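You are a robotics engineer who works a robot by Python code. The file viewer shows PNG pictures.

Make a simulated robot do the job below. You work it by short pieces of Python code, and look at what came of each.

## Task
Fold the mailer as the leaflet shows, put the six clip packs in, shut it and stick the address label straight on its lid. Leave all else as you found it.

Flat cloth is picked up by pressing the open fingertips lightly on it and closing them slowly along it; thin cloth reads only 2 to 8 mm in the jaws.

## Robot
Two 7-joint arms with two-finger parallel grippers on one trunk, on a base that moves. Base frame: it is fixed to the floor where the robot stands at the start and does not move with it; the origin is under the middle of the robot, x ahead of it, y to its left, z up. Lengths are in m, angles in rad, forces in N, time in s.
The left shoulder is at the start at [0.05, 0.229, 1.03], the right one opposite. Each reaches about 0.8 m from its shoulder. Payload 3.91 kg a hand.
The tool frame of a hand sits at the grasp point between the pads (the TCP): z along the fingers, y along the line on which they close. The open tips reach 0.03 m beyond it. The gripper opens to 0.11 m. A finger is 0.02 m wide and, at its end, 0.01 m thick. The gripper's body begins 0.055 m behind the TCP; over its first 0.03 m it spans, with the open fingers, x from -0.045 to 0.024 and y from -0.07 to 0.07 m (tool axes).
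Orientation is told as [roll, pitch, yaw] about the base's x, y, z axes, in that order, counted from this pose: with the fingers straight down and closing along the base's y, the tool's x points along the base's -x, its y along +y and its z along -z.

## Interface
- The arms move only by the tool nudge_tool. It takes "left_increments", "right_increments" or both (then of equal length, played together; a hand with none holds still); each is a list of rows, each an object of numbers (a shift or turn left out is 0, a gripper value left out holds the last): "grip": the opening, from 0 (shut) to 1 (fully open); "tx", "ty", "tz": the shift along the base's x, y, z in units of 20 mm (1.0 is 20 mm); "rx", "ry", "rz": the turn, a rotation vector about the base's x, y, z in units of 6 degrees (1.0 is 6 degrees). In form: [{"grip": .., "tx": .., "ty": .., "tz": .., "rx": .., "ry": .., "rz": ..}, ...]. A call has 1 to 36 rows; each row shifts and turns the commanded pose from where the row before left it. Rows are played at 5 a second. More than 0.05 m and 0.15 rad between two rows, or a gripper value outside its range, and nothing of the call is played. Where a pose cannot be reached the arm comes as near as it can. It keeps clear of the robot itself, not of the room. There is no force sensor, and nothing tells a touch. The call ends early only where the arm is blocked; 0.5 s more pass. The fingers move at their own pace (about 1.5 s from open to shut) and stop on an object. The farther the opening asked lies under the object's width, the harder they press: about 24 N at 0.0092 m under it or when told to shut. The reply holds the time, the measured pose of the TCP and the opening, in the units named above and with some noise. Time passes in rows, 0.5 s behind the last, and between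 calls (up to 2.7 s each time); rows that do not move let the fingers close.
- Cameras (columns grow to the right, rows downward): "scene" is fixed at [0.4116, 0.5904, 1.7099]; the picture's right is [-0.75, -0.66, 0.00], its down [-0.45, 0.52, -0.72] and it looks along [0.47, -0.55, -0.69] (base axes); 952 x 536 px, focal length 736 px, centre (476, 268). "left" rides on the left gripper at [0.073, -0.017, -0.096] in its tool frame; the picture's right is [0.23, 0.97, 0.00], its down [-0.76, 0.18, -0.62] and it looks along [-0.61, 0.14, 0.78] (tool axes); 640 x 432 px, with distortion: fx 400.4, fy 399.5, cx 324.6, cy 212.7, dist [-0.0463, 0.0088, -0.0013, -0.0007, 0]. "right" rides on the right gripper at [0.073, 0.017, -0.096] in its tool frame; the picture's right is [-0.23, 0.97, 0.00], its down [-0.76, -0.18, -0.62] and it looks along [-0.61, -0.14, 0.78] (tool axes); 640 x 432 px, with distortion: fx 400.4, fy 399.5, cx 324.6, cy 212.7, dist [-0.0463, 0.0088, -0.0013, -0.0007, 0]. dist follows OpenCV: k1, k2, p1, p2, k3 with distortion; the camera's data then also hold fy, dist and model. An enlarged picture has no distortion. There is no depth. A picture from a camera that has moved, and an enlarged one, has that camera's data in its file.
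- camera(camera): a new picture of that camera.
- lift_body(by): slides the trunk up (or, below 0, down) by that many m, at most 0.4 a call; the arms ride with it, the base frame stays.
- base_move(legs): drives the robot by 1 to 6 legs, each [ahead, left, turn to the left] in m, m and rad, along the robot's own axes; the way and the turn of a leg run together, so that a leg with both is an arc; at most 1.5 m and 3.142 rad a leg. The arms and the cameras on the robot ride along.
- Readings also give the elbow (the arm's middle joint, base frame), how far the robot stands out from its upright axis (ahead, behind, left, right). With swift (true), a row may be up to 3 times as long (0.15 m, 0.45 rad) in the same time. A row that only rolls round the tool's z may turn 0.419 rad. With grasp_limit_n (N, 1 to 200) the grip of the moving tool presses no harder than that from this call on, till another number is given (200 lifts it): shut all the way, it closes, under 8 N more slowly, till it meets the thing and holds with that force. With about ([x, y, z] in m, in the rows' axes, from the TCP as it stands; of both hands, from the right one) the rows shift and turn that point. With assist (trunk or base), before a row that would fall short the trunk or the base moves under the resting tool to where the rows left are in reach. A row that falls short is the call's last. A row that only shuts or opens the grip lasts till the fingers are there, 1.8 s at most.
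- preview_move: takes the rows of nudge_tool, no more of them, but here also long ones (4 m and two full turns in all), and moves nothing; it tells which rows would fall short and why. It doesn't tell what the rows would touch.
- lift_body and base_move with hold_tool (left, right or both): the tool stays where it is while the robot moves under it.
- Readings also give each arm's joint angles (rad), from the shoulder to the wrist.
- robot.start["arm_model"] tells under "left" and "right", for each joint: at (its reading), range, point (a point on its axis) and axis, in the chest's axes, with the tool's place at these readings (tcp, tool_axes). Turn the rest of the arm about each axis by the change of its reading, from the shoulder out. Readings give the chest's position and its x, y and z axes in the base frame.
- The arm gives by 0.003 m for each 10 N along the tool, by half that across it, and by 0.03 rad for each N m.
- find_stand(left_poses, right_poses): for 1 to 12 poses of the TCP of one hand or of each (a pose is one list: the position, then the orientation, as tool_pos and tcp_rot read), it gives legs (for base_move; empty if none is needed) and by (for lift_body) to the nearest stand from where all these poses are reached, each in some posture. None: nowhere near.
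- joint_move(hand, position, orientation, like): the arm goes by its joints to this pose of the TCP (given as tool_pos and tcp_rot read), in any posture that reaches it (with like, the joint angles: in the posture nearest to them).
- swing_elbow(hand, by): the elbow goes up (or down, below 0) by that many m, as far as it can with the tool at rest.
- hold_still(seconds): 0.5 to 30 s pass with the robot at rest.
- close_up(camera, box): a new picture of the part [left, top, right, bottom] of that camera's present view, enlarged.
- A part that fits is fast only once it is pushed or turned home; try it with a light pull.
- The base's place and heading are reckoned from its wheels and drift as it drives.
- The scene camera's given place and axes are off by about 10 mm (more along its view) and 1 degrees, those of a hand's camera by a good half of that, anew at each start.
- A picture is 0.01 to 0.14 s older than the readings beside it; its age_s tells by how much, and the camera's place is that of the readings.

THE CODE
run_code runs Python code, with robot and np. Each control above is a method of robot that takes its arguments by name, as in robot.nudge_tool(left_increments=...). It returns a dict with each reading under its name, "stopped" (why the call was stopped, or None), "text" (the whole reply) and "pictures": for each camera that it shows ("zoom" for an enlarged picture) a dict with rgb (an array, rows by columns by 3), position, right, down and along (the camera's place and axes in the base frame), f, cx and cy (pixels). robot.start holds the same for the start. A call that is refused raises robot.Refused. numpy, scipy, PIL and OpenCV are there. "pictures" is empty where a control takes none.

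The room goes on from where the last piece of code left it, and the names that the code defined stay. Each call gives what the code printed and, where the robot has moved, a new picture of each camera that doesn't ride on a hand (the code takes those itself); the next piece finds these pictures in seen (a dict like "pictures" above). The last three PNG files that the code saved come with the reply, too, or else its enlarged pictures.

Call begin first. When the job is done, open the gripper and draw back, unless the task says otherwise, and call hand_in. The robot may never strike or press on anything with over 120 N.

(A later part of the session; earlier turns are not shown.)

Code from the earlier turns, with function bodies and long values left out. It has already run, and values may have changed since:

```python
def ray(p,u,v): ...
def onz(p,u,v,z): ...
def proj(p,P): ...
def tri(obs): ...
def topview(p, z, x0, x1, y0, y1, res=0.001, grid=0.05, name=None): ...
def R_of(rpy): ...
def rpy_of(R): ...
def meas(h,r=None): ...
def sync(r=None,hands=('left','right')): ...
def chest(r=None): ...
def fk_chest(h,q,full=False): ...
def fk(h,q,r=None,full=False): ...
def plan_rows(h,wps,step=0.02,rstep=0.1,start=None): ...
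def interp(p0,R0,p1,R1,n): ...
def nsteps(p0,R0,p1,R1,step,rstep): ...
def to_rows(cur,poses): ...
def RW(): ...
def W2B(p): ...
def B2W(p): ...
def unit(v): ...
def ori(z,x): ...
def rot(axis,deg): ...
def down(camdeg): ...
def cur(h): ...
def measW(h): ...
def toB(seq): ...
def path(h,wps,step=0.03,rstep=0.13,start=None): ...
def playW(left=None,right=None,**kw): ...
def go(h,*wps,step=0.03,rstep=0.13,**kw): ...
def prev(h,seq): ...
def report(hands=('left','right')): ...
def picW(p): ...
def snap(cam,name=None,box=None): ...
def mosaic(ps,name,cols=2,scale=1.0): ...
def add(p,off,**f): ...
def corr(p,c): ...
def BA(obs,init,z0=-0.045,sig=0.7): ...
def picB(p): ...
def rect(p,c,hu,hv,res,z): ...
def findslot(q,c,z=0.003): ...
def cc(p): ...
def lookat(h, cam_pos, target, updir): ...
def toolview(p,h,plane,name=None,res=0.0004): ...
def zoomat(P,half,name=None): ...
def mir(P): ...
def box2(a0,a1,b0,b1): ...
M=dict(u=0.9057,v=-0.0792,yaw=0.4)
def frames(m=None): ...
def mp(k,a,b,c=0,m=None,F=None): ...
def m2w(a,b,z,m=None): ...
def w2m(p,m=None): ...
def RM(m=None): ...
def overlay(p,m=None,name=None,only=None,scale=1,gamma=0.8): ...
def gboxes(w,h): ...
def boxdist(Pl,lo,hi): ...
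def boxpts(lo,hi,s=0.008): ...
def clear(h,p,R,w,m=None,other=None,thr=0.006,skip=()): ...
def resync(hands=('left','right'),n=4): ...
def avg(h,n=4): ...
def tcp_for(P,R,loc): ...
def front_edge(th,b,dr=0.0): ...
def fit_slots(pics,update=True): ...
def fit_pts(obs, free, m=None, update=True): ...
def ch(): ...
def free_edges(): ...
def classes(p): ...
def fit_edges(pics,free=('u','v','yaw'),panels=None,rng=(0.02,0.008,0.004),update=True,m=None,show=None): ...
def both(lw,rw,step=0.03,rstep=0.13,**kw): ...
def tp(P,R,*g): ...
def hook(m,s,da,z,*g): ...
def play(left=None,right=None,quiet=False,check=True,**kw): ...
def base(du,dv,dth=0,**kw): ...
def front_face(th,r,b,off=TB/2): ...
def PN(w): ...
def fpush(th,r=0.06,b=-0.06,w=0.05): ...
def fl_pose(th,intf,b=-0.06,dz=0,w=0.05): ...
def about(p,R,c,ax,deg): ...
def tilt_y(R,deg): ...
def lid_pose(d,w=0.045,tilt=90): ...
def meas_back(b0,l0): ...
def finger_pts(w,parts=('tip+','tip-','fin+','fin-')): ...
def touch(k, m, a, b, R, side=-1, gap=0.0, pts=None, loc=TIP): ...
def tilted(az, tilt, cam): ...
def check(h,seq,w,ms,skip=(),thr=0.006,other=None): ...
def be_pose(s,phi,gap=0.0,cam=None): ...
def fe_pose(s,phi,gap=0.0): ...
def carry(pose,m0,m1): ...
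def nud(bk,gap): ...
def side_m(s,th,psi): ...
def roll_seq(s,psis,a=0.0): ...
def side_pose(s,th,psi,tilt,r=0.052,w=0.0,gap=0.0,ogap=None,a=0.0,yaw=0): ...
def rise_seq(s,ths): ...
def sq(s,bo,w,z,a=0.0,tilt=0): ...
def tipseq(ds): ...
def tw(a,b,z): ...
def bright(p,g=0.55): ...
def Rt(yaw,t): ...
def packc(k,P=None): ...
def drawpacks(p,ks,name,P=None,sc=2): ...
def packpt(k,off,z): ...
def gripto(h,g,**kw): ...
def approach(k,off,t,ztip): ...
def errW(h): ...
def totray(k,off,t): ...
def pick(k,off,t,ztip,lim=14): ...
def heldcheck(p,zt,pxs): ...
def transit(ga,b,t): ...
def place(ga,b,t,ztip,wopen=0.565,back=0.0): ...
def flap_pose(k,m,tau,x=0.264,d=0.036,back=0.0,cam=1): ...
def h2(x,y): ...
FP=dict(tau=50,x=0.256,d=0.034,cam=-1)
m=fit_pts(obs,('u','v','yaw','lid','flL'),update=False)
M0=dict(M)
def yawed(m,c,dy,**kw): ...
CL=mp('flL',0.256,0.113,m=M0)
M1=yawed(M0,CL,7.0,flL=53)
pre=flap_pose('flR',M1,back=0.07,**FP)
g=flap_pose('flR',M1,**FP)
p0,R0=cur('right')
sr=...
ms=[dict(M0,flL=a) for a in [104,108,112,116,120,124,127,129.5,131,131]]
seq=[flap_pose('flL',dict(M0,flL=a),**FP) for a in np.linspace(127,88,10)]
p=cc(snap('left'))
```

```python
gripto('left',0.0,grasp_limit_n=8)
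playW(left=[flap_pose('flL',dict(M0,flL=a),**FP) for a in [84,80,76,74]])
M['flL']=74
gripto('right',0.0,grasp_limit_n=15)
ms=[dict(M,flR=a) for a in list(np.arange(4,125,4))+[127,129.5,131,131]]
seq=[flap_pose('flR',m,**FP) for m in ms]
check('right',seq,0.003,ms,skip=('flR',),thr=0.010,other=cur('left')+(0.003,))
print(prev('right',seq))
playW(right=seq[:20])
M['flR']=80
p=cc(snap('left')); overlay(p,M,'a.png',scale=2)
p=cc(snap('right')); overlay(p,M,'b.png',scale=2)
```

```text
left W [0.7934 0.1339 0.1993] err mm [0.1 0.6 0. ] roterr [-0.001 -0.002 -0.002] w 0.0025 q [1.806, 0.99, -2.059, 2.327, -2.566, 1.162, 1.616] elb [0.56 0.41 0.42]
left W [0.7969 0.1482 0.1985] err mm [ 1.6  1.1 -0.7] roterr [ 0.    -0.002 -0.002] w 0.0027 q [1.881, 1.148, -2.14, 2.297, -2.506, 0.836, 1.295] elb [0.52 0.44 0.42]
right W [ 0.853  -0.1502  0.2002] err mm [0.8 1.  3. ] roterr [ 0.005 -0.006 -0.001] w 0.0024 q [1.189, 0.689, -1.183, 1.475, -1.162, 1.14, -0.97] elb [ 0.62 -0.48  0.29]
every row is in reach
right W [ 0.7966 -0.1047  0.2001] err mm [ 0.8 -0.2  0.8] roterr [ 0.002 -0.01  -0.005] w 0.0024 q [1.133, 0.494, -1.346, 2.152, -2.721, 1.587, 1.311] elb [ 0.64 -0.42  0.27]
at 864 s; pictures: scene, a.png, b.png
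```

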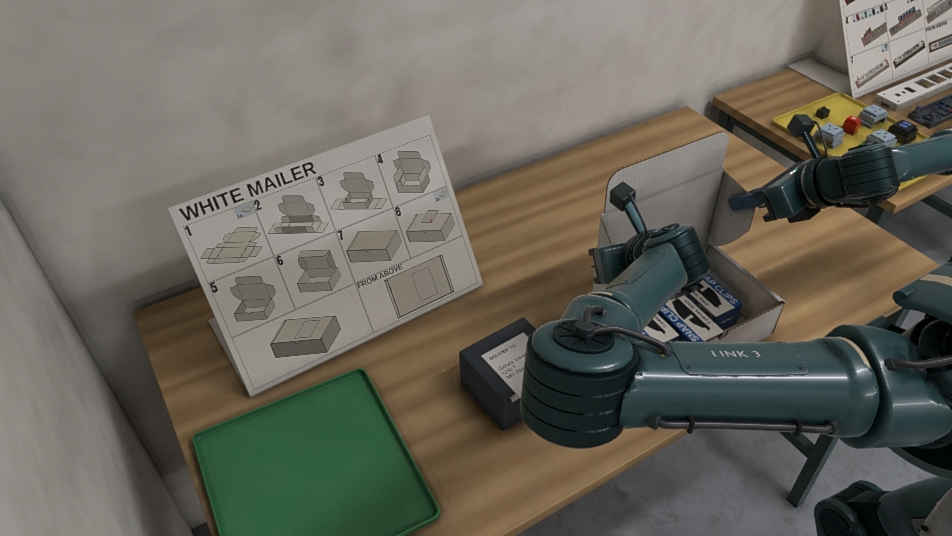

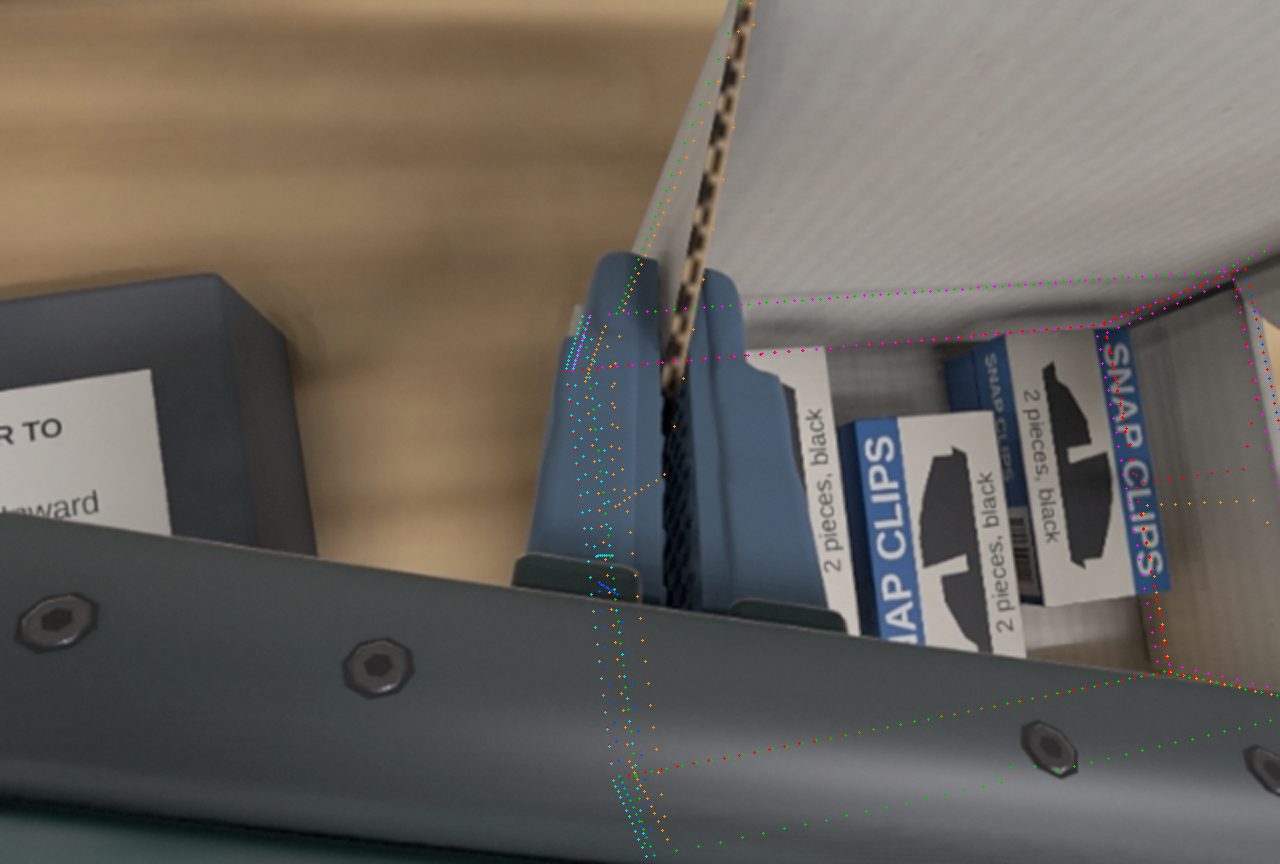

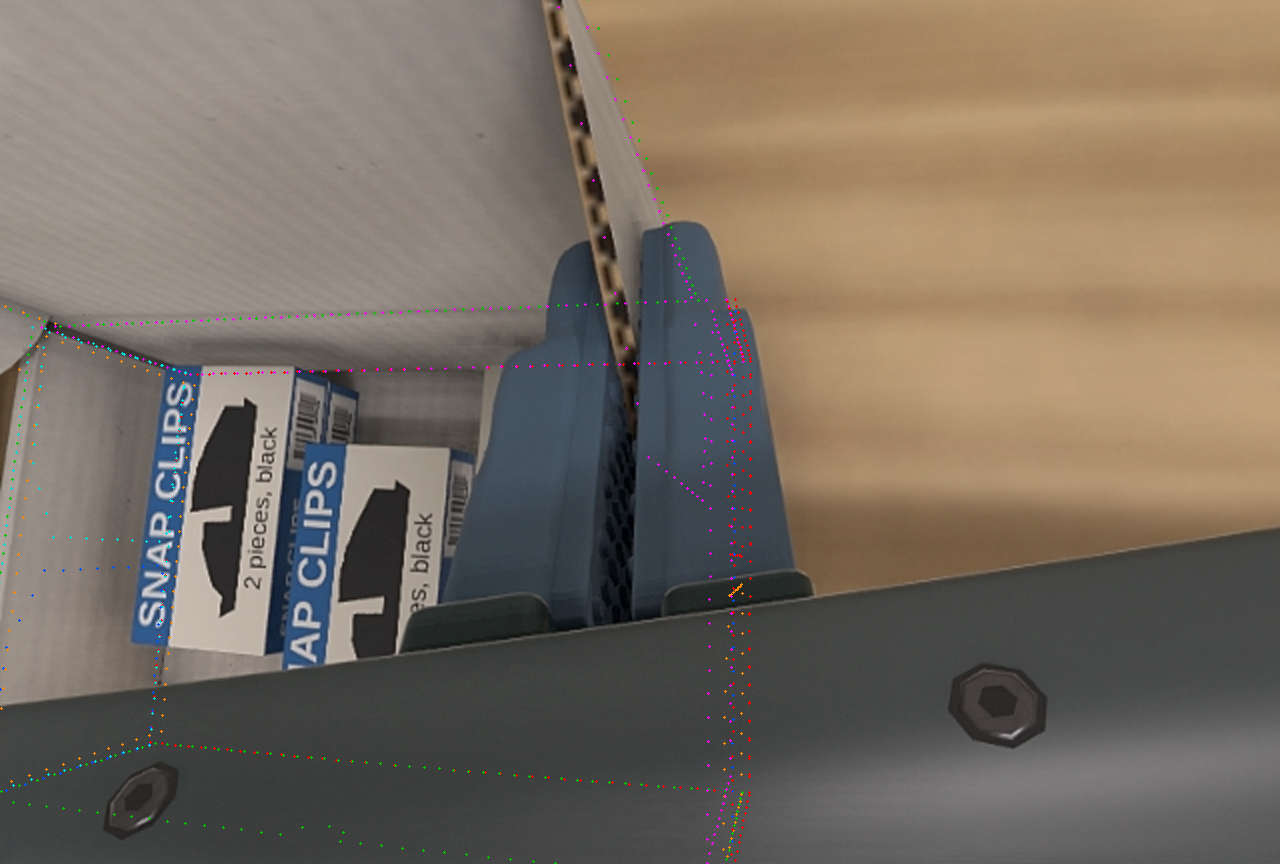

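```python
playW(right=seq[20:])
M['flR']=131
s=snap('scene','c.png',[520,100,900,400])
playW(right=[flap_pose('flR',dict(M,flR=a),**FP) for a in np.linspace(127,89,10)])
playW(left=[flap_pose('flL',dict(M,flL=a),**FP) for a in [78,82,86,90,92]])
M['flR']=89; M['flL']=90
pl,Rl=cur('left'); pr,Rr=cur('right')
playW(left=[(pl,Rl,0.3)],right=[(pr,Rr,0.3)])
PL=cc(snap('left')); overlay(PL,M,'a.png',scale=2)
PR=cc(snap('right')); overlay(PR,M,'b.png',scale=2)
```

```text
right W [ 0.8098 -0.0582  0.1999] err mm [ 1.2 -1.   1.1] roterr [-0.    -0.009 -0.007] w 0.0024 q [1.496, -0.049, -1.698, 1.532, -2.293, 2.016, 2.19] elb [ 0.69 -0.26  0.36]
right W [ 0.7941 -0.0969  0.2002] err mm [-0.8 -1.3  0.9] roterr [ 0.001 -0.01  -0.002] w 0.0024 q [1.765, 0.325, -1.97, 2.094, -2.424, 1.421, 1.953] elb [ 0.68 -0.38  0.44]
left W [0.7951 0.131  0.1992] err mm [ 1.8  1.7 -0.1] roterr [-0.001 -0.001  0.004] w 0.0025 q [1.772, 0.932, -2.04, 2.313, -2.574, 1.255, 1.7] elb [0.58 0.4  0.42]
left W [0.7951 0.1308 0.1992] err mm [ 1.8  1.4 -0.1] roterr [-0.002 -0.001  0.003] w 0.0324 q [1.772, 0.932, -2.039, 2.313, -2.573, 1.253, 1.7] elb [0.58 0.4  0.42]
right W [ 0.7946 -0.0963  0.2002] err mm [-0.2 -0.7  0.9] roterr [ 0.    -0.009 -0.005] w 0.0325 q [1.763, 0.321, -1.969, 2.089, -2.421, 1.422, 1.951] elb [ 0.68 -0.38  0.44]
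at 872 s; pictures: scene, c.png, a.png, b.png
```

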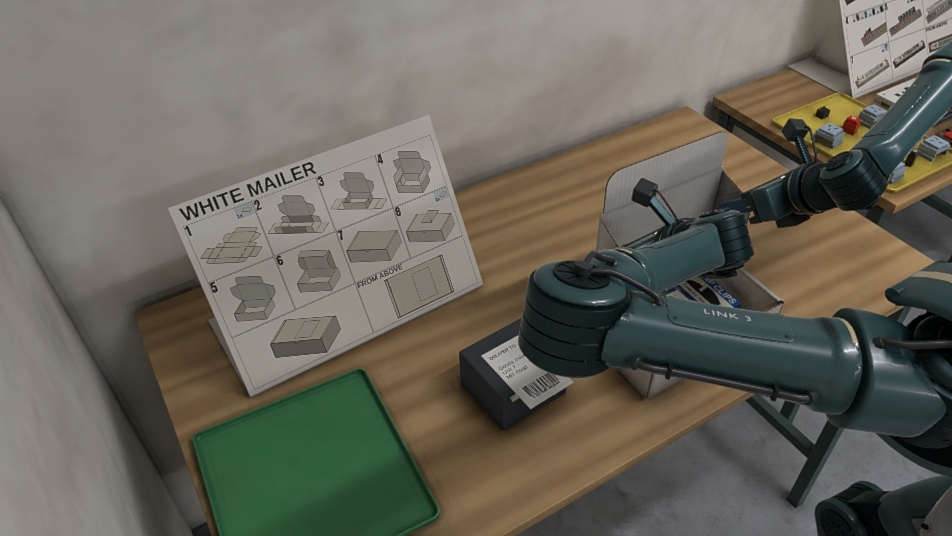

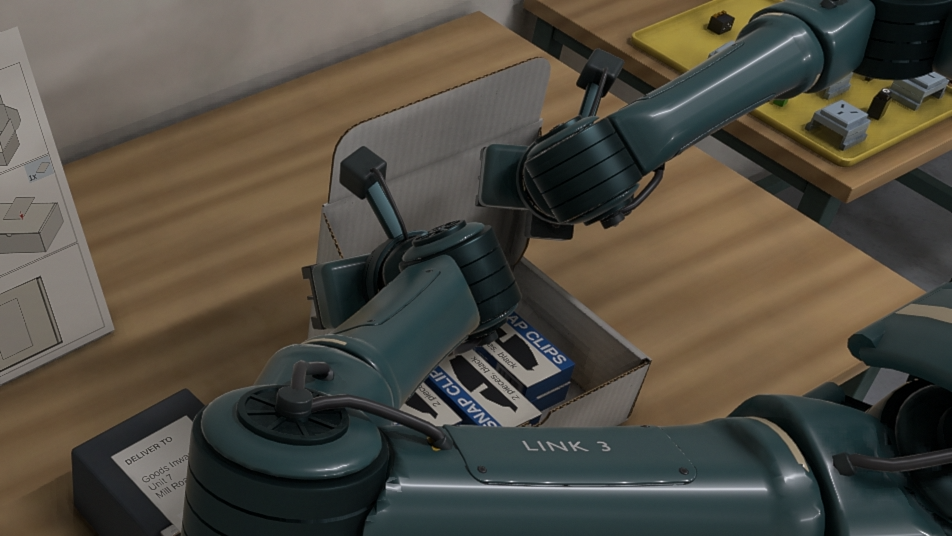

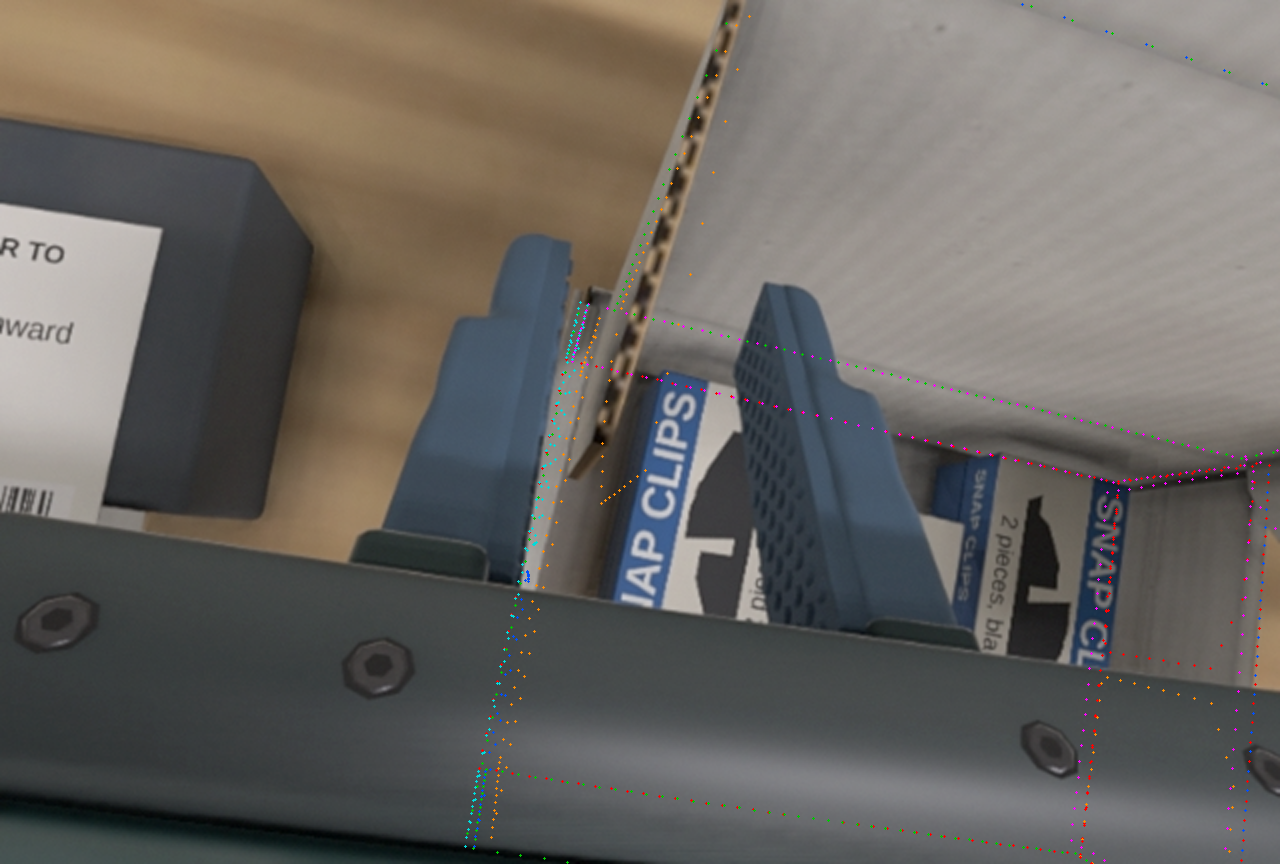

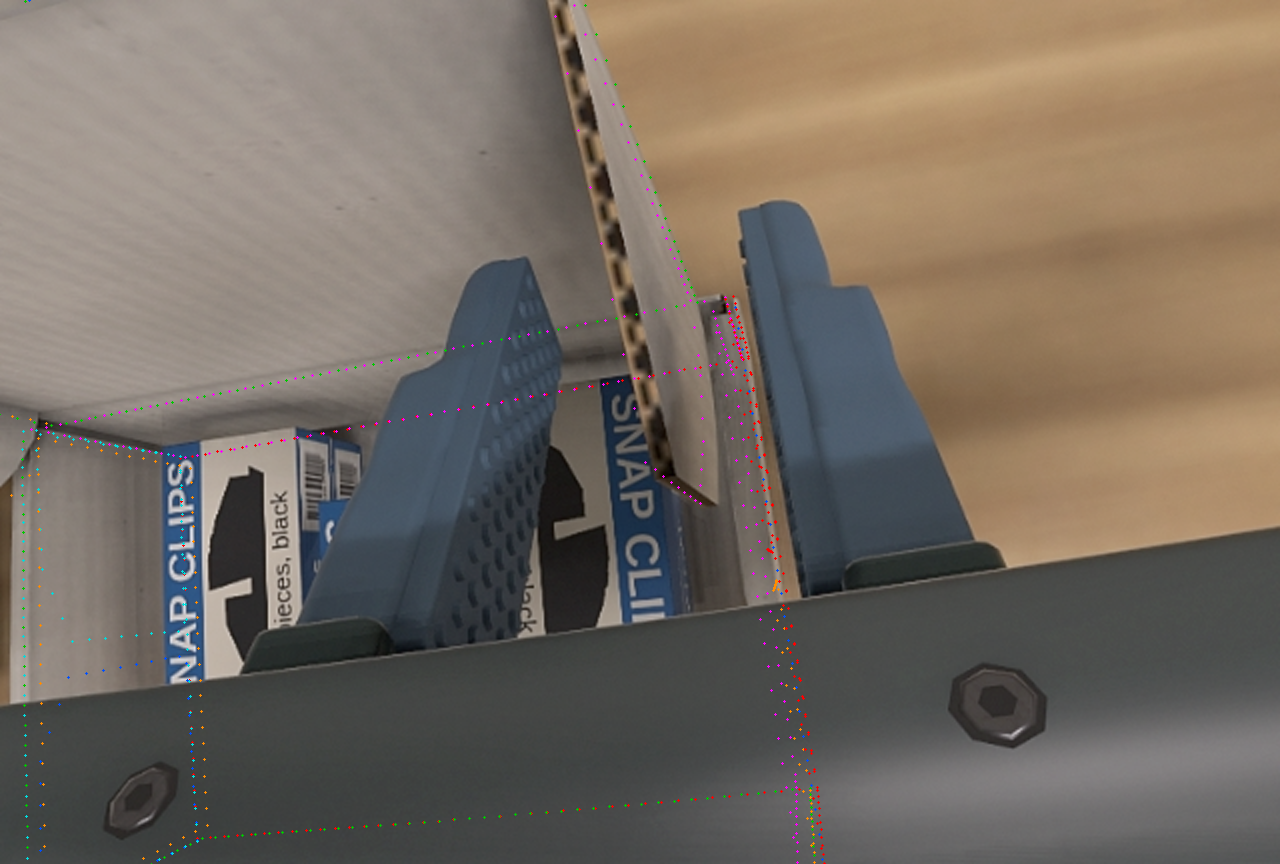

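```python
obs=[(PL,'flL',0.28,0.18,0,*h2(599,441)),(PL,'flL',0.222,0.18,0,*h2(574,478)),(PR,'flR',0.28,-0.18,0,*h2(665,476)),(PR,'flR',0.222,-0.18,0,*h2(713,503)),
(PL,'outL',0.0805,0.2008,-0.0015,*h2(580,289)),(PR,'outR',0.0805,-0.2008,-0.0015,*h2(733,296)),(PL,'back',0.1537,-0.1173,0.0015,*h2(1248,463)),(PR,'back',0.1537,0.1173,0.0015,*h2(40,420))]
m=fit_pts(obs,('u','v','yaw','lid','flL','flR'),update=False)
overlay(PL,m,'a.png',scale=2);overlay(PR,m,'b.png',scale=2)
```

```text
{'u': 0.7677, 'v': 0.0201, 'yaw': -0.6214, 'lid': -0.2598, 'flL': 85.5303, 'flR': 85.4708} res mm [ 0.2  0.1 -0.4  0.6  0.1 -0.7 -0.1  0.5 -1.1 -0.6  1.  -0.  -1.1 -0.   1.4 -0.3]
at 872 s; pictures: a.png, b.png
```

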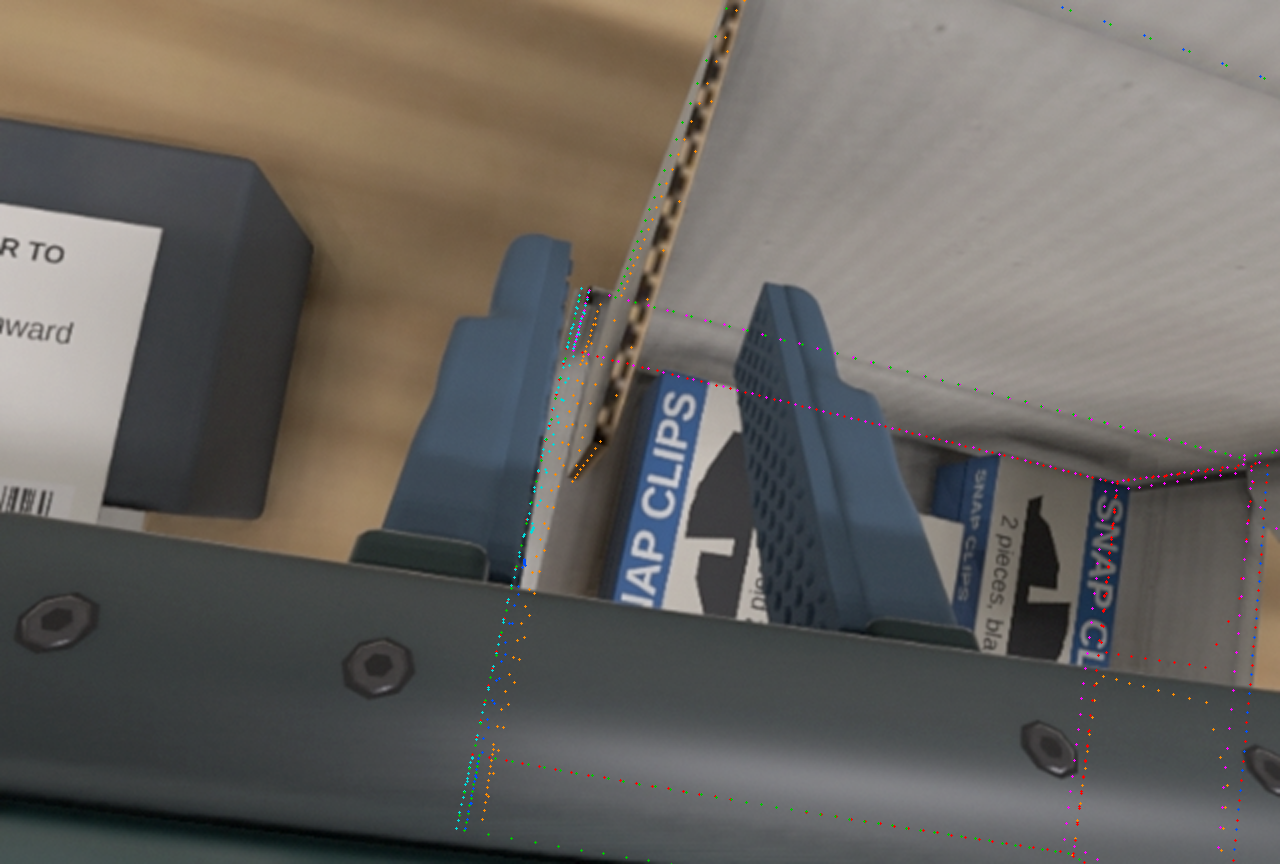

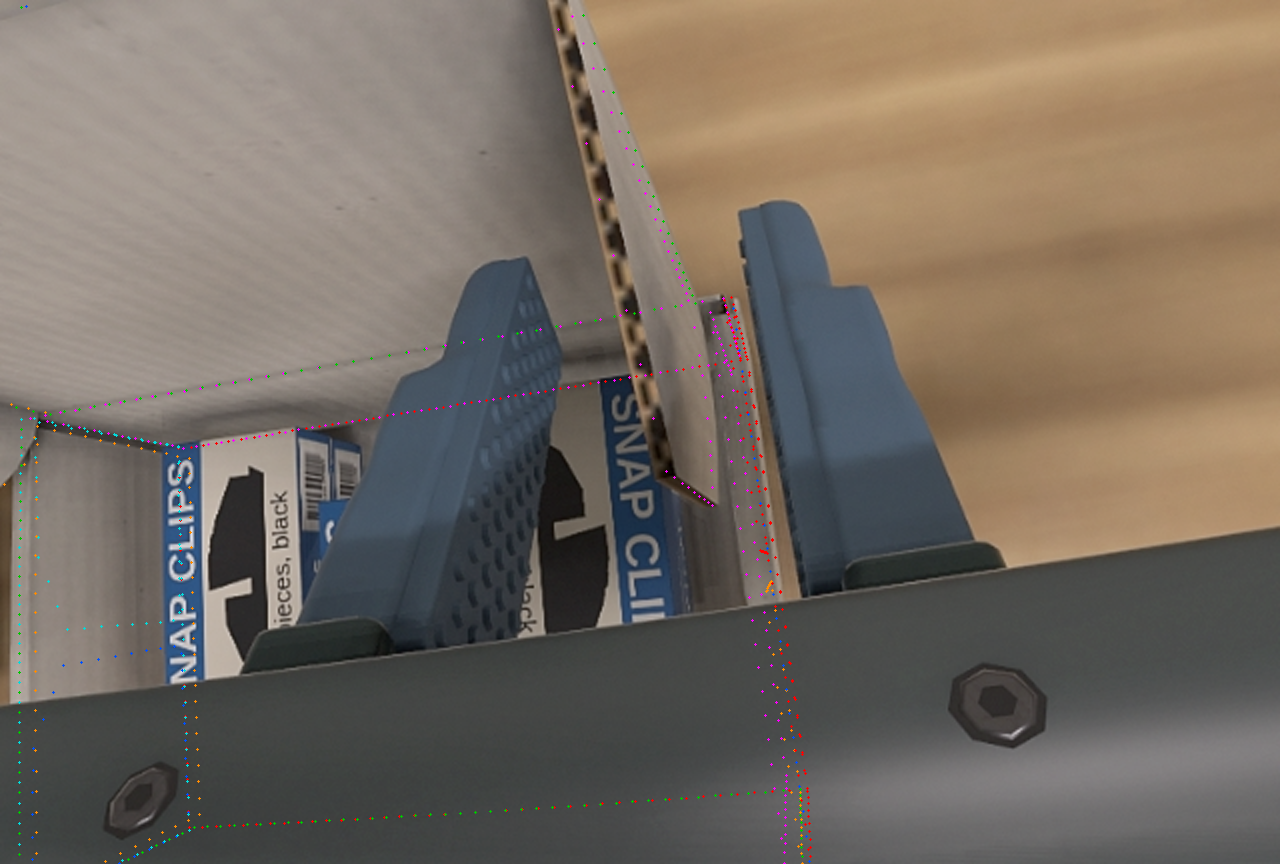

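```python
M.update(m); M0=dict(M)
playW(left=[flap_pose('flL',M,**FP)]*2,right=[flap_pose('flR',M,**FP)]*2)
pl,Rl=cur('left'); pr,Rr=cur('right')
playW(left=[(pl,Rl,0.0)],right=[(pr,Rr,0.0)],grasp_limit_n=14)
def sweep(h,k,angs,chk=True):
    ms=[dict(M,**{k:a}) for a in angs]; seq=[flap_pose(k,m_,**FP) for m_ in ms]
    o='left' if h=='right' else 'right'
    if chk:
        for s_,m_ in zip(seq,ms):
            c=clear(h,s_[0],s_[1],0.003,m_,skip=(k,),thr=0.005,other=cur(o)+(0.003,))
            if c: print(m_[k],c); raise RuntimeError('tight')
    playW(**{h:seq}); M[k]=angs[-1]
sweep('left','flL',[81,77,74])
up=list(np.arange(90,131,5))+[133,135,135.5,135.5]
sweep('right','flR',up)
sweep('right','flR',list(np.linspace(130,77,12)))
sweep('left','flL',[79,84]+up)
sweep('left','flL',list(np.linspace(130,91,9)))
sweep('right','flR',[82,87,91,93])
pl,Rl=cur('left'); pr,Rr=cur('right')
playW(left=[(pl,Rl,0.3)],right=[(pr,Rr,0.3)])
M['flL']=M['flR']=89
PL=cc(snap('left')); overlay(PL,M,'a.png',scale=2)
PR=cc(snap('right')); overlay(PR,M,'b.png',scale=2)
```

```text
left W [0.7987 0.1384 0.1968] err mm [ 2.7  1.1 -1.8] roterr [-0.003  0.001  0.001] w 0.0324 q [1.782, 1.033, -2.063, 2.311, -2.606, 1.077, 1.552] elb [0.55 0.42 0.42]
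right W [ 0.7918 -0.0977  0.1993] err mm [-1.6 -0.   0.7] roterr [ 0.001 -0.005 -0.004] w 0.0325 q [1.766, 0.349, -1.981, 2.117, -2.456, 1.391, 1.93] elb [ 0.68 -0.39  0.44]
left W [0.7985 0.1384 0.1969] err mm [ 2.5  1.1 -1.7] roterr [0.001 0.001 0.005] w 0.0024 q [1.78, 1.031, -2.061, 2.313, -2.606, 1.086, 1.555] elb [0.55 0.42 0.42]
right W [ 0.7938 -0.0975  0.1988] err mm [0.3 0.2 0.2] roterr [-0.001 -0.003 -0.009] w 0.0025 q [1.765, 0.346, -1.979, 2.114, -2.452, 1.396, 1.934] elb [ 0.68 -0.38  0.44]
left W [0.799  0.1504 0.1976] err mm [ 0.9  1.8 -0.9] roterr [-0.   -0.    0.01] w 0.0024 q [1.817, 1.159, -2.098, 2.283, -2.545, 0.827, 1.286] elb [0.52 0.44 0.41]
135 {'wrist/o.body': 19.3}
Traceback (most recent call last):
  File "code146", line 16, in <module>
    sweep('right','flR',up)
    ~~~~~^^^^^^^^^^^^^^^^^^
  File "code146", line 12, in sweep
    if c: print(m_[k],c); raise RuntimeError('tight')
                          ^^^^^^^^^^^^^^^^^^^^^^^^^^^
RuntimeError: tight
at 876 s; pictures: scene
```

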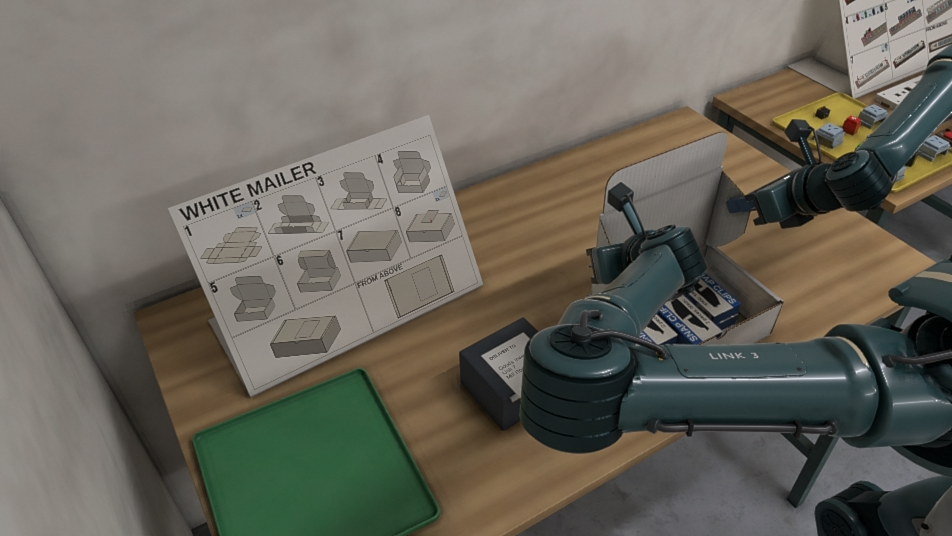

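```python
sweep('left','flL',[71,69])
sweep('right','flR',up)
sweep('right','flR',list(np.linspace(130,70,13)))
sweep('left','flL',[74,79,84]+up)
sweep('left','flL',list(np.linspace(130,91,9)))
sweep('right','flR',[76,82,87,91,93])
pl,Rl=cur('left'); pr,Rr=cur('right')
playW(left=[(pl,Rl,0.3)],right=[(pr,Rr,0.3)])
M['flL']=M['flR']=89
PL=cc(snap('left')); overlay(PL,M,'a.png',scale=2)
PR=cc(snap('right')); overlay(PR,M,'b.png',scale=2)
```

```text
left W [0.8013 0.1543 0.1996] err mm [1.5 1.  1.1] roterr [-0.     0.004  0.005] w 0.0024 q [1.808, 1.208, -2.08, 2.253, -2.456, 0.719, 1.11] elb [0.51 0.45 0.41]
right W [ 0.8113 -0.0538  0.1986] err mm [ 0.5 -1.1  0.4] roterr [-0.002 -0.001 -0.007] w 0.0025 q [1.747, -0.171, -1.965, 1.433, -1.913, 1.82, 2.374] elb [ 0.68 -0.23  0.43]
right W [ 0.796  -0.1137  0.1989] err mm [-0.6 -1.   0.4] roterr [ 0.006 -0.014 -0.   ] w 0.0025 q [1.955, 0.463, -2.183, 2.194, -2.553, 1.016, 1.857] elb [ 0.65 -0.42  0.48]
left W [0.8137 0.0934 0.1985] err mm [1.3 1.4 0.3] roterr [-0.006 -0.002  0.001] w 0.0024 q [1.758, 0.419, -1.965, 1.946, -2.155, 1.801, 2.302] elb [0.67 0.27 0.43]
left W [0.797  0.1323 0.2008] err mm [1.2 0.5 2.2] roterr [-0.    -0.003  0.007] w 0.0024 q [1.923, 0.918, -2.18, 2.323, -2.56, 1.171, 1.737] elb [0.57 0.4  0.44]
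right W [ 0.793  -0.0907  0.1986] err mm [-0.4 -0.5  0. ] roterr [ 0.    -0.004 -0.006] w 0.0025 q [1.897, 0.208, -2.059, 2.058, -2.295, 1.407, 2.108] elb [ 0.67 -0.34  0.47]
left W [0.7972 0.1321 0.2004] err mm [1.4 0.2 1.8] roterr [-0.     0.001  0.006] w 0.0326 q [1.923, 0.918, -2.18, 2.321, -2.559, 1.168, 1.733] elb [0.58 0.4  0.44]
right W [ 0.7925 -0.0903  0.1977] err mm [-1.  -0.2 -0.9] roterr [ 0.002 -0.004 -0.005] w 0.0326 q [1.894, 0.204, -2.059, 2.058, -2.297, 1.41, 2.112] elb [ 0.68 -0.34  0.47]
at 890 s; pictures: scene, a.png, b.png
```

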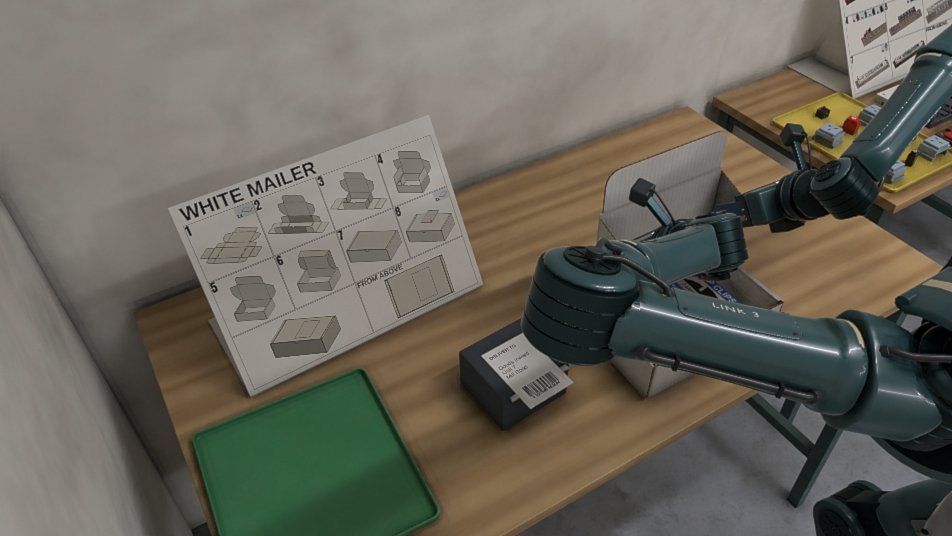

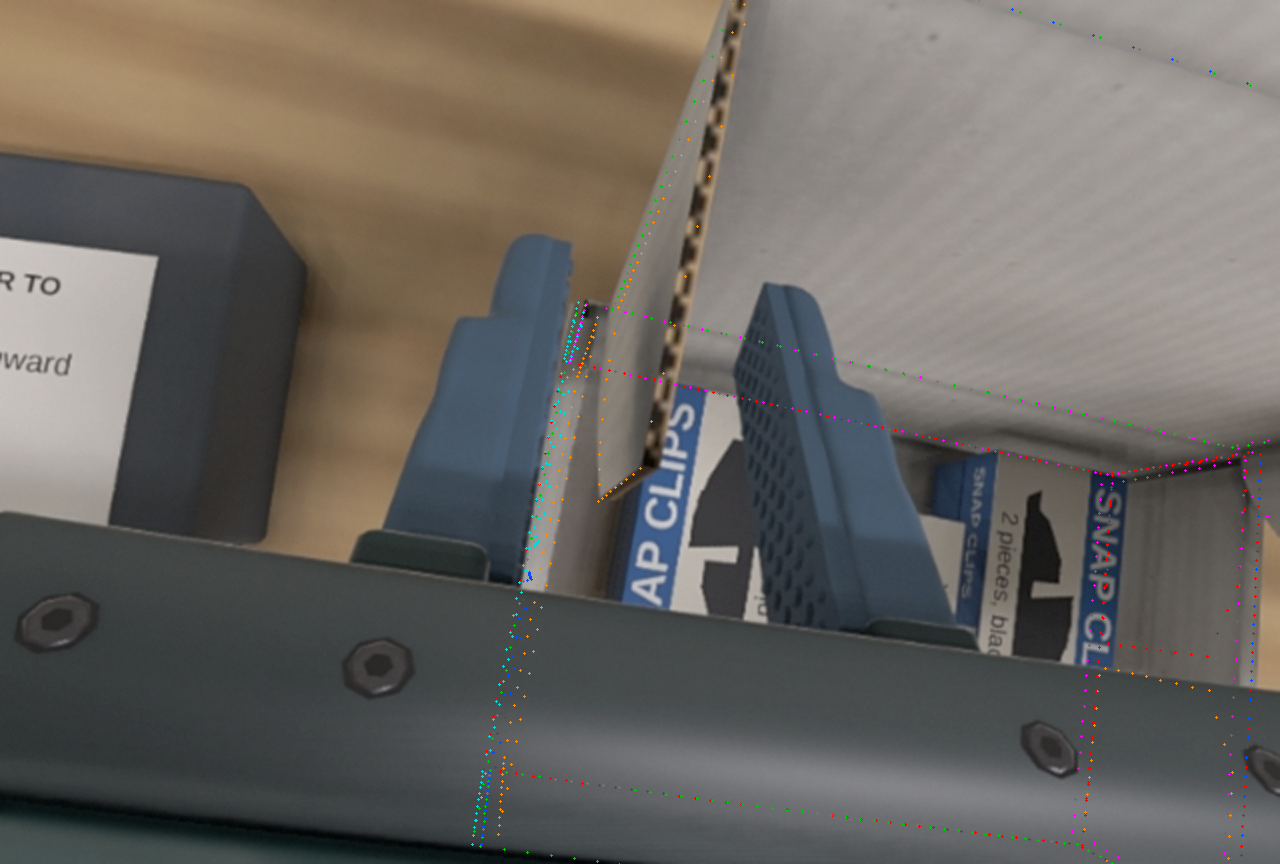

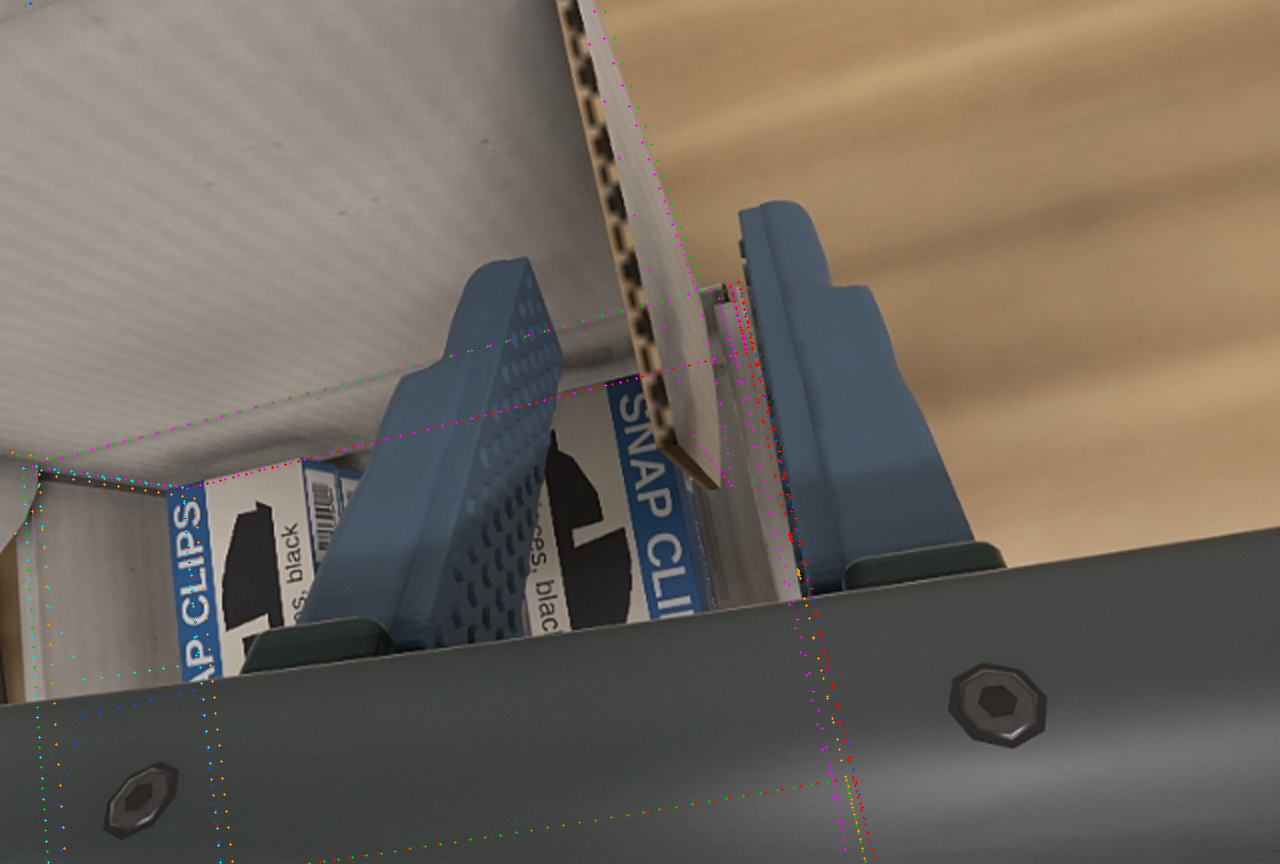

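```python
M['flL']=89.5; M['flR']=90.5
def tuck_pose(m,tau,d=0.042,b=0.078,back=0.0,cam=1,sg=-1):
    Rk,t=frames(m)['tuck']; ed=Rk[:,0]; eb=sg*Rk[:,1]; c,s=np.cos(np.radians(tau)),np.sin(np.radians(tau))
    z=-c*ed-s*eb; R=ori(z,cam*(s*ed-c*eb))
    return tp(Rk@[0.3085+d,sg*b,0]+t-back*z,R)
HP=dict(tau=75,x=0.236,d=0.028,cam=-1)
hl=flap_pose('flL',M,**HP)
sl=path('left',[flap_pose('flL',M,tau=62,x=0.245,d=0.034,cam=-1),hl],step=0.015,rstep=0.08)
check('left',sl,0.033,[M]*len(sl),thr=0.008); print(prev('left',sl))
for tau in [45,55,65]:
  for cam in [1,-1]:
    ms=[dict(M,tuck=a) for a in np.arange(0,109,12)]+[dict(M,tuck=72,lid=l) for l in [0,15,30,45,55,62]]
    seq=[tuck_pose(m_,tau,cam=cam) for m_ in ms]
    print(tau,cam)
    for s_,m_ in zip(seq,ms):
        c=clear('right',s_[0],s_[1],0.003,m_,skip=('tuck',),thr=0.008,other=hl+(0.003,) if m_['lid']<0 else None)
        if c: print('  ',m_['tuck'],m_['lid'],c)
    pre=tuck_pose(M,tau,cam=cam,back=0.07); b0=flap_pose('flR',M,back=0.07,**FP)
    s0=path('right',[b0,(pre[0]+[-0.08,-0.04,0],pre[1]),pre],step=0.08,rstep=0.4)
    print('  ',len(s0),prev('right',s0+seq)[:200])
for a in [90,108]: print(clear('left',hl[0],hl[1],0.003,dict(M,tuck=a),skip=('flL',),thr=0.03))
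```

```text
left hand would fall short: row 3, 4, 5, 6 (row 3: joint 5 at its end (1 is at the shoulder); short by 0.006 m and 0.07 rad; another posture of the arm reaches the last pose; with assist the robot looks for a place from which the rows are in reach)
45 1
   96 -0.25980335816372807 {'tip-/flR': 7.5, 'fin-/flR': 2.5}
   108 -0.25980335816372807 {'tip-/flR': 4.4, 'fin+/flR': 6.4, 'fin-/flR': -8.4}
   72 62 {'body/table': 4.8}
   7 every row is in reach
45 -1
   96 -0.25980335816372807 {'tip+/flR': 7.5, 'fin+/flR': 2.5}
   108 -0.25980335816372807 {'tip+/flR': 4.4, 'fin+/flR': -8.4, 'fin-/flR': 6.4}
   72 62 {'body/table': 4.8}
   9 every row is in reach
55 1
   96 -0.25980335816372807 {'tip-/flR': 5.4, 'fin-/flR': 0.8}
   108 -0.25980335816372807 {'tip+/flR': 7.3, 'tip-/flR': 2.6, 'fin+/flR': 6.3, 'fin-/flR': -7.9}
   7 every row is in reach
55 -1
   96 -0.25980335816372807 {'tip+/flR': 5.4, 'fin+/flR': 0.8}
   108 -0.25980335816372807 {'tip+/flR': 2.6, 'tip-/flR': 7.3, 'fin+/flR': -7.9, 'fin-/flR': 6.3}
   9 every row is in reach
65 1
   96 -0.25980335816372807 {'tip-/flR': 4.0, 'fin-/flR': -0.5}
   108 -0.25980335816372807 {'tip+/flR': 6.9, 'tip-/flR': 1.5, 'fin+/flR': 6.3, 'fin-/flR': -7.8}
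   7 every row is in reach
65 -1
   96 -0.25980335816372807 {'tip+/flR': 4.0, 'fin+/flR': -0.5}
   108 -0.25980335816372807 {'tip+/flR': 1.5, 'tip-/flR': 6.9, 'fin+/flR': -7.8, 'fin-/flR': 6.3}
   9 every row is in reach
{'tip+/lid': 23.8, 'tip-/lid': 23.8}
{'tip+/lid': 23.8, 'tip-/lid': 23.8, 'fin+/tuck': 28.0}
at 890 s; pictures: scene
```

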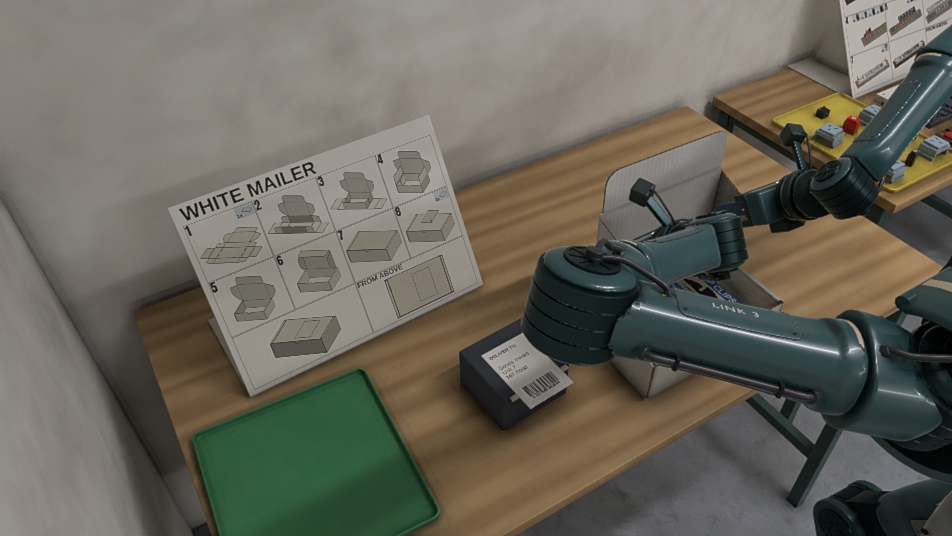

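```python
HP=dict(tau=52,x=0.222,d=0.030,cam=-1)
hl=flap_pose('flL',M,**HP)
sl=path('left',[hl],step=0.015,rstep=0.08)
check('left',sl,0.033,[M]*len(sl),thr=0.008); print(prev('left',sl))
for a in [70,90,108]: print(clear('left',hl[0],hl[1],0.003,dict(M,tuck=a),skip=('flL',),thr=0.025))
print(clear('left',hl[0],hl[1],0.003,M,thr=0.01))
for tau,b,cam in [(45,0.055,1),(45,0.055,-1),(50,0.05,1),(50,0.05,-1),(40,0.06,1)]:
    ms=[dict(M,tuck=a) for a in np.arange(0,109,12)]+[dict(M,tuck=70,lid=l) for l in [0,15,30,45,55,60]]
    seq=[tuck_pose(m_,tau,b=b,cam=cam) for m_ in ms]
    print(tau,b,cam,clear('right',seq[0][0],seq[0][1],0.003,M,thr=0.01))
    for s_,m_ in zip(seq,ms):
        c=clear('right',s_[0],s_[1],0.003,m_,skip=('tuck',),thr=0.010,other=hl+(0.003,) if m_['lid']<0 else None)
        if c: print('  ',m_['tuck'],m_['lid'],c)
    pre=tuck_pose(M,tau,b=b,cam=cam,back=0.07); b0=flap_pose('flR',M,back=0.07,**FP)
    s0=path('right',[b0,(pre[0]+[-0.08,-0.04,0],pre[1]),pre],step=0.08,rstep=0.4)
    print('  ',len(s0),prev('right',s0+seq)[:200])
```

```text
every row is in reach
{'tip+/lid': 22.1, 'tip-/lid': 22.0}
{'tip+/lid': 22.1, 'tip-/lid': 22.0, 'body/tuck': 17.9}
{'tip+/lid': 22.1, 'tip-/lid': 22.0, 'fin+/tuck': 18.0, 'fin-/tuck': 23.7, 'car+/tuck': 16.4, 'car-/tuck': 24.3, 'body/tuck': 15.2}
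{'tip+/flL': -0.0, 'tip-/flL': -0.0, 'fin+/flL': -0.0, 'fin-/flL': -0.0}
45 0.055 1 {'tip+/tuck': -0.0, 'tip-/tuck': -0.0, 'fin+/tuck': -0.0, 'fin-/tuck': -0.0}
   108 -0.25980335816372807 {'fin-/flR': 4.8, 'car-/flR': 9.2, 'body/flR': 9.6}
   70 55 {'body/front': 6.5, 'body/feR': 6.5, 'body/outR': 5.1, 'body/stR': 8.6}
   70 60 {'body/front': 5.9, 'body/feR': 5.9, 'body/outR': 4.3}
   7 every row is in reach
45 0.055 -1 {'tip+/tuck': -0.0, 'tip-/tuck': -0.0, 'fin+/tuck': -0.0, 'fin-/tuck': -0.0}
   108 -0.25980335816372807 {'fin+/flR': 4.8, 'car+/flR': 9.2, 'body/flR': 9.6}
   70 55 {'body/front': 6.5, 'body/feR': 6.5, 'body/outR': 5.1, 'body/stR': 8.6}
   70 60 {'body/front': 5.9, 'body/feR': 5.9, 'body/outR': 4.3}
   9 every row is in reach
50 0.05 1 {'tip+/tuck': -0.0, 'tip-/tuck': -0.0, 'fin+/tuck': -0.0, 'fin-/tuck': -0.0}
   96 -0.25980335816372807 {'fin-/flR': 8.8}
   108 -0.25980335816372807 {'fin+/flR': 8.6, 'fin-/flR': 2.4, 'car-/flR': 3.9, 'body/flR': 5.6}
   70 55 {'body/front': 1.8, 'body/feR': 1.8, 'body/outR': 0.2, 'body/stR': 2.9, 'body/inR': 7.5}
   70 60 {'body/front': 1.4, 'body/feR': 1.3, 'body/outR': -0.3, 'body/stR': 8.8, 'body/inR': 7.3}
   7 every row is in reach
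50 0.05 -1 {'tip+/tuck': -0.0, 'tip-/tuck': -0.0, 'fin+/tuck': -0.0, 'fin-/tuck': -0.0}
   96 -0.25980335816372807 {'fin+/flR': 8.8}
   108 -0.25980335816372807 {'fin+/flR': 2.4, 'fin-/flR': 8.6, 'car+/flR': 3.9, 'body/flR': 5.6}
   70 55 {'body/front': 1.8, 'body/feR': 1.8, 'body/outR': 0.2, 'body/stR': 2.9, 'body/inR': 7.5}
   70 60 {'body/front': 1.4, 'body/feR': 1.3, 'body/outR': -0.3, 'body/stR': 8.8, 'body/inR': 7.3}
   9 every row is in reach
40 0.06 1 {'tip+/tuck': -0.0, 'tip-/tuck': -0.0, 'fin+/tuck': -0.0, 'fin-/tuck': -0.0}
   108 -0.25980335816372807 {'fin-/flR': 6.5}
   70 55 {'body/outR': 9.8}
   70 60 {'body/outR': 8.7}
   7 right hand would fall short: row 19, 20, 21, 22 (row 19: the arm would meet the robot's body; short by 0.004 m and 0.017 rad; another posture of the arm reaches the last pose; with assist the robot lo
at 890 s; pictures: scene
```

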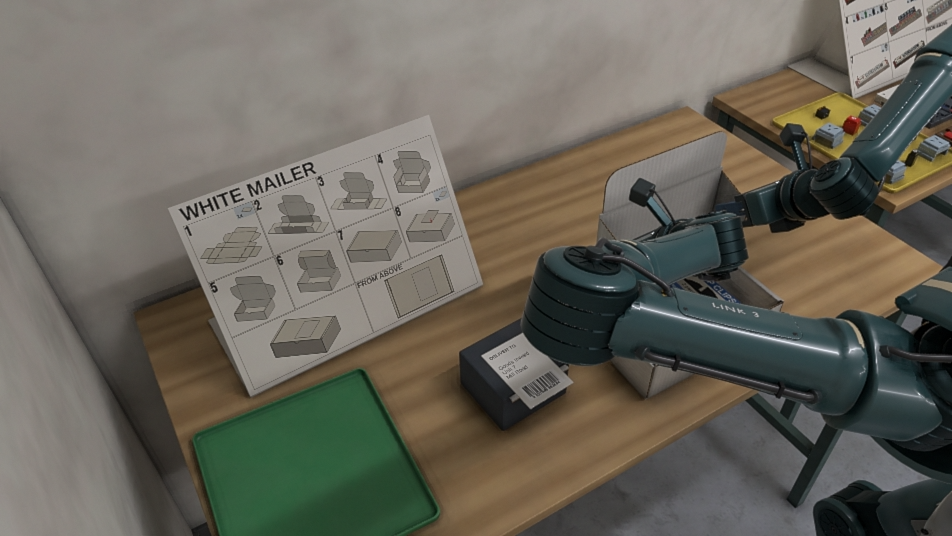

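```python
TP_=dict(tau=45,b=0.052,d=0.042,cam=1)
playW(left=sl)
gripto('left',0.0,grasp_limit_n=10)
pre=tuck_pose(M,back=0.075,**TP_); b0=flap_pose('flR',M,back=0.075,**FP)
sr=path('right',[flap_pose('flR',M,back=0.03,**FP),b0,(pre[0]+[-0.07,-0.04,0],pre[1]),pre,tuck_pose(M,back=0.035,**TP_),tuck_pose(M,**TP_)],step=0.02,rstep=0.12)
check('right',sr,0.033,[M]*len(sr),thr=0.008,other=cur('left')+(0.003,))
print(len(sr),prev('right',sr))
playW(right=sr)
PL=cc(snap('left')); overlay(PL,M,'a.png',scale=2)
PR=cc(snap('right')); overlay(PR,M,'b.png',scale=2)
```

```text
left W [0.7996 0.1357 0.1649] err mm [1.3 2.4 1.2] roterr [-0.002 -0.001  0.007] w 0.0326 q [1.773, 0.929, -2.182, 2.29, -2.759, 1.147, 1.775] elb [0.58 0.4  0.41]
left W [0.7997 0.1361 0.1651] err mm [1.4 2.9 1.4] roterr [ 0.    -0.003 -0.002] w 0.0026 q [1.775, 0.934, -2.183, 2.29, -2.761, 1.138, 1.768] elb [0.58 0.4  0.41]
28 every row is in reach
right W [ 0.8524 -0.0513  0.2934] err mm [-0.6  2.7 -0.2] roterr [ 0.002  0.001 -0.004] w 0.0326 q [1.805, 0.468, -1.768, 1.431, -0.787, 0.916, -0.817] elb [ 0.66 -0.42  0.44]
at 899 s; pictures: scene, a.png, b.png
```

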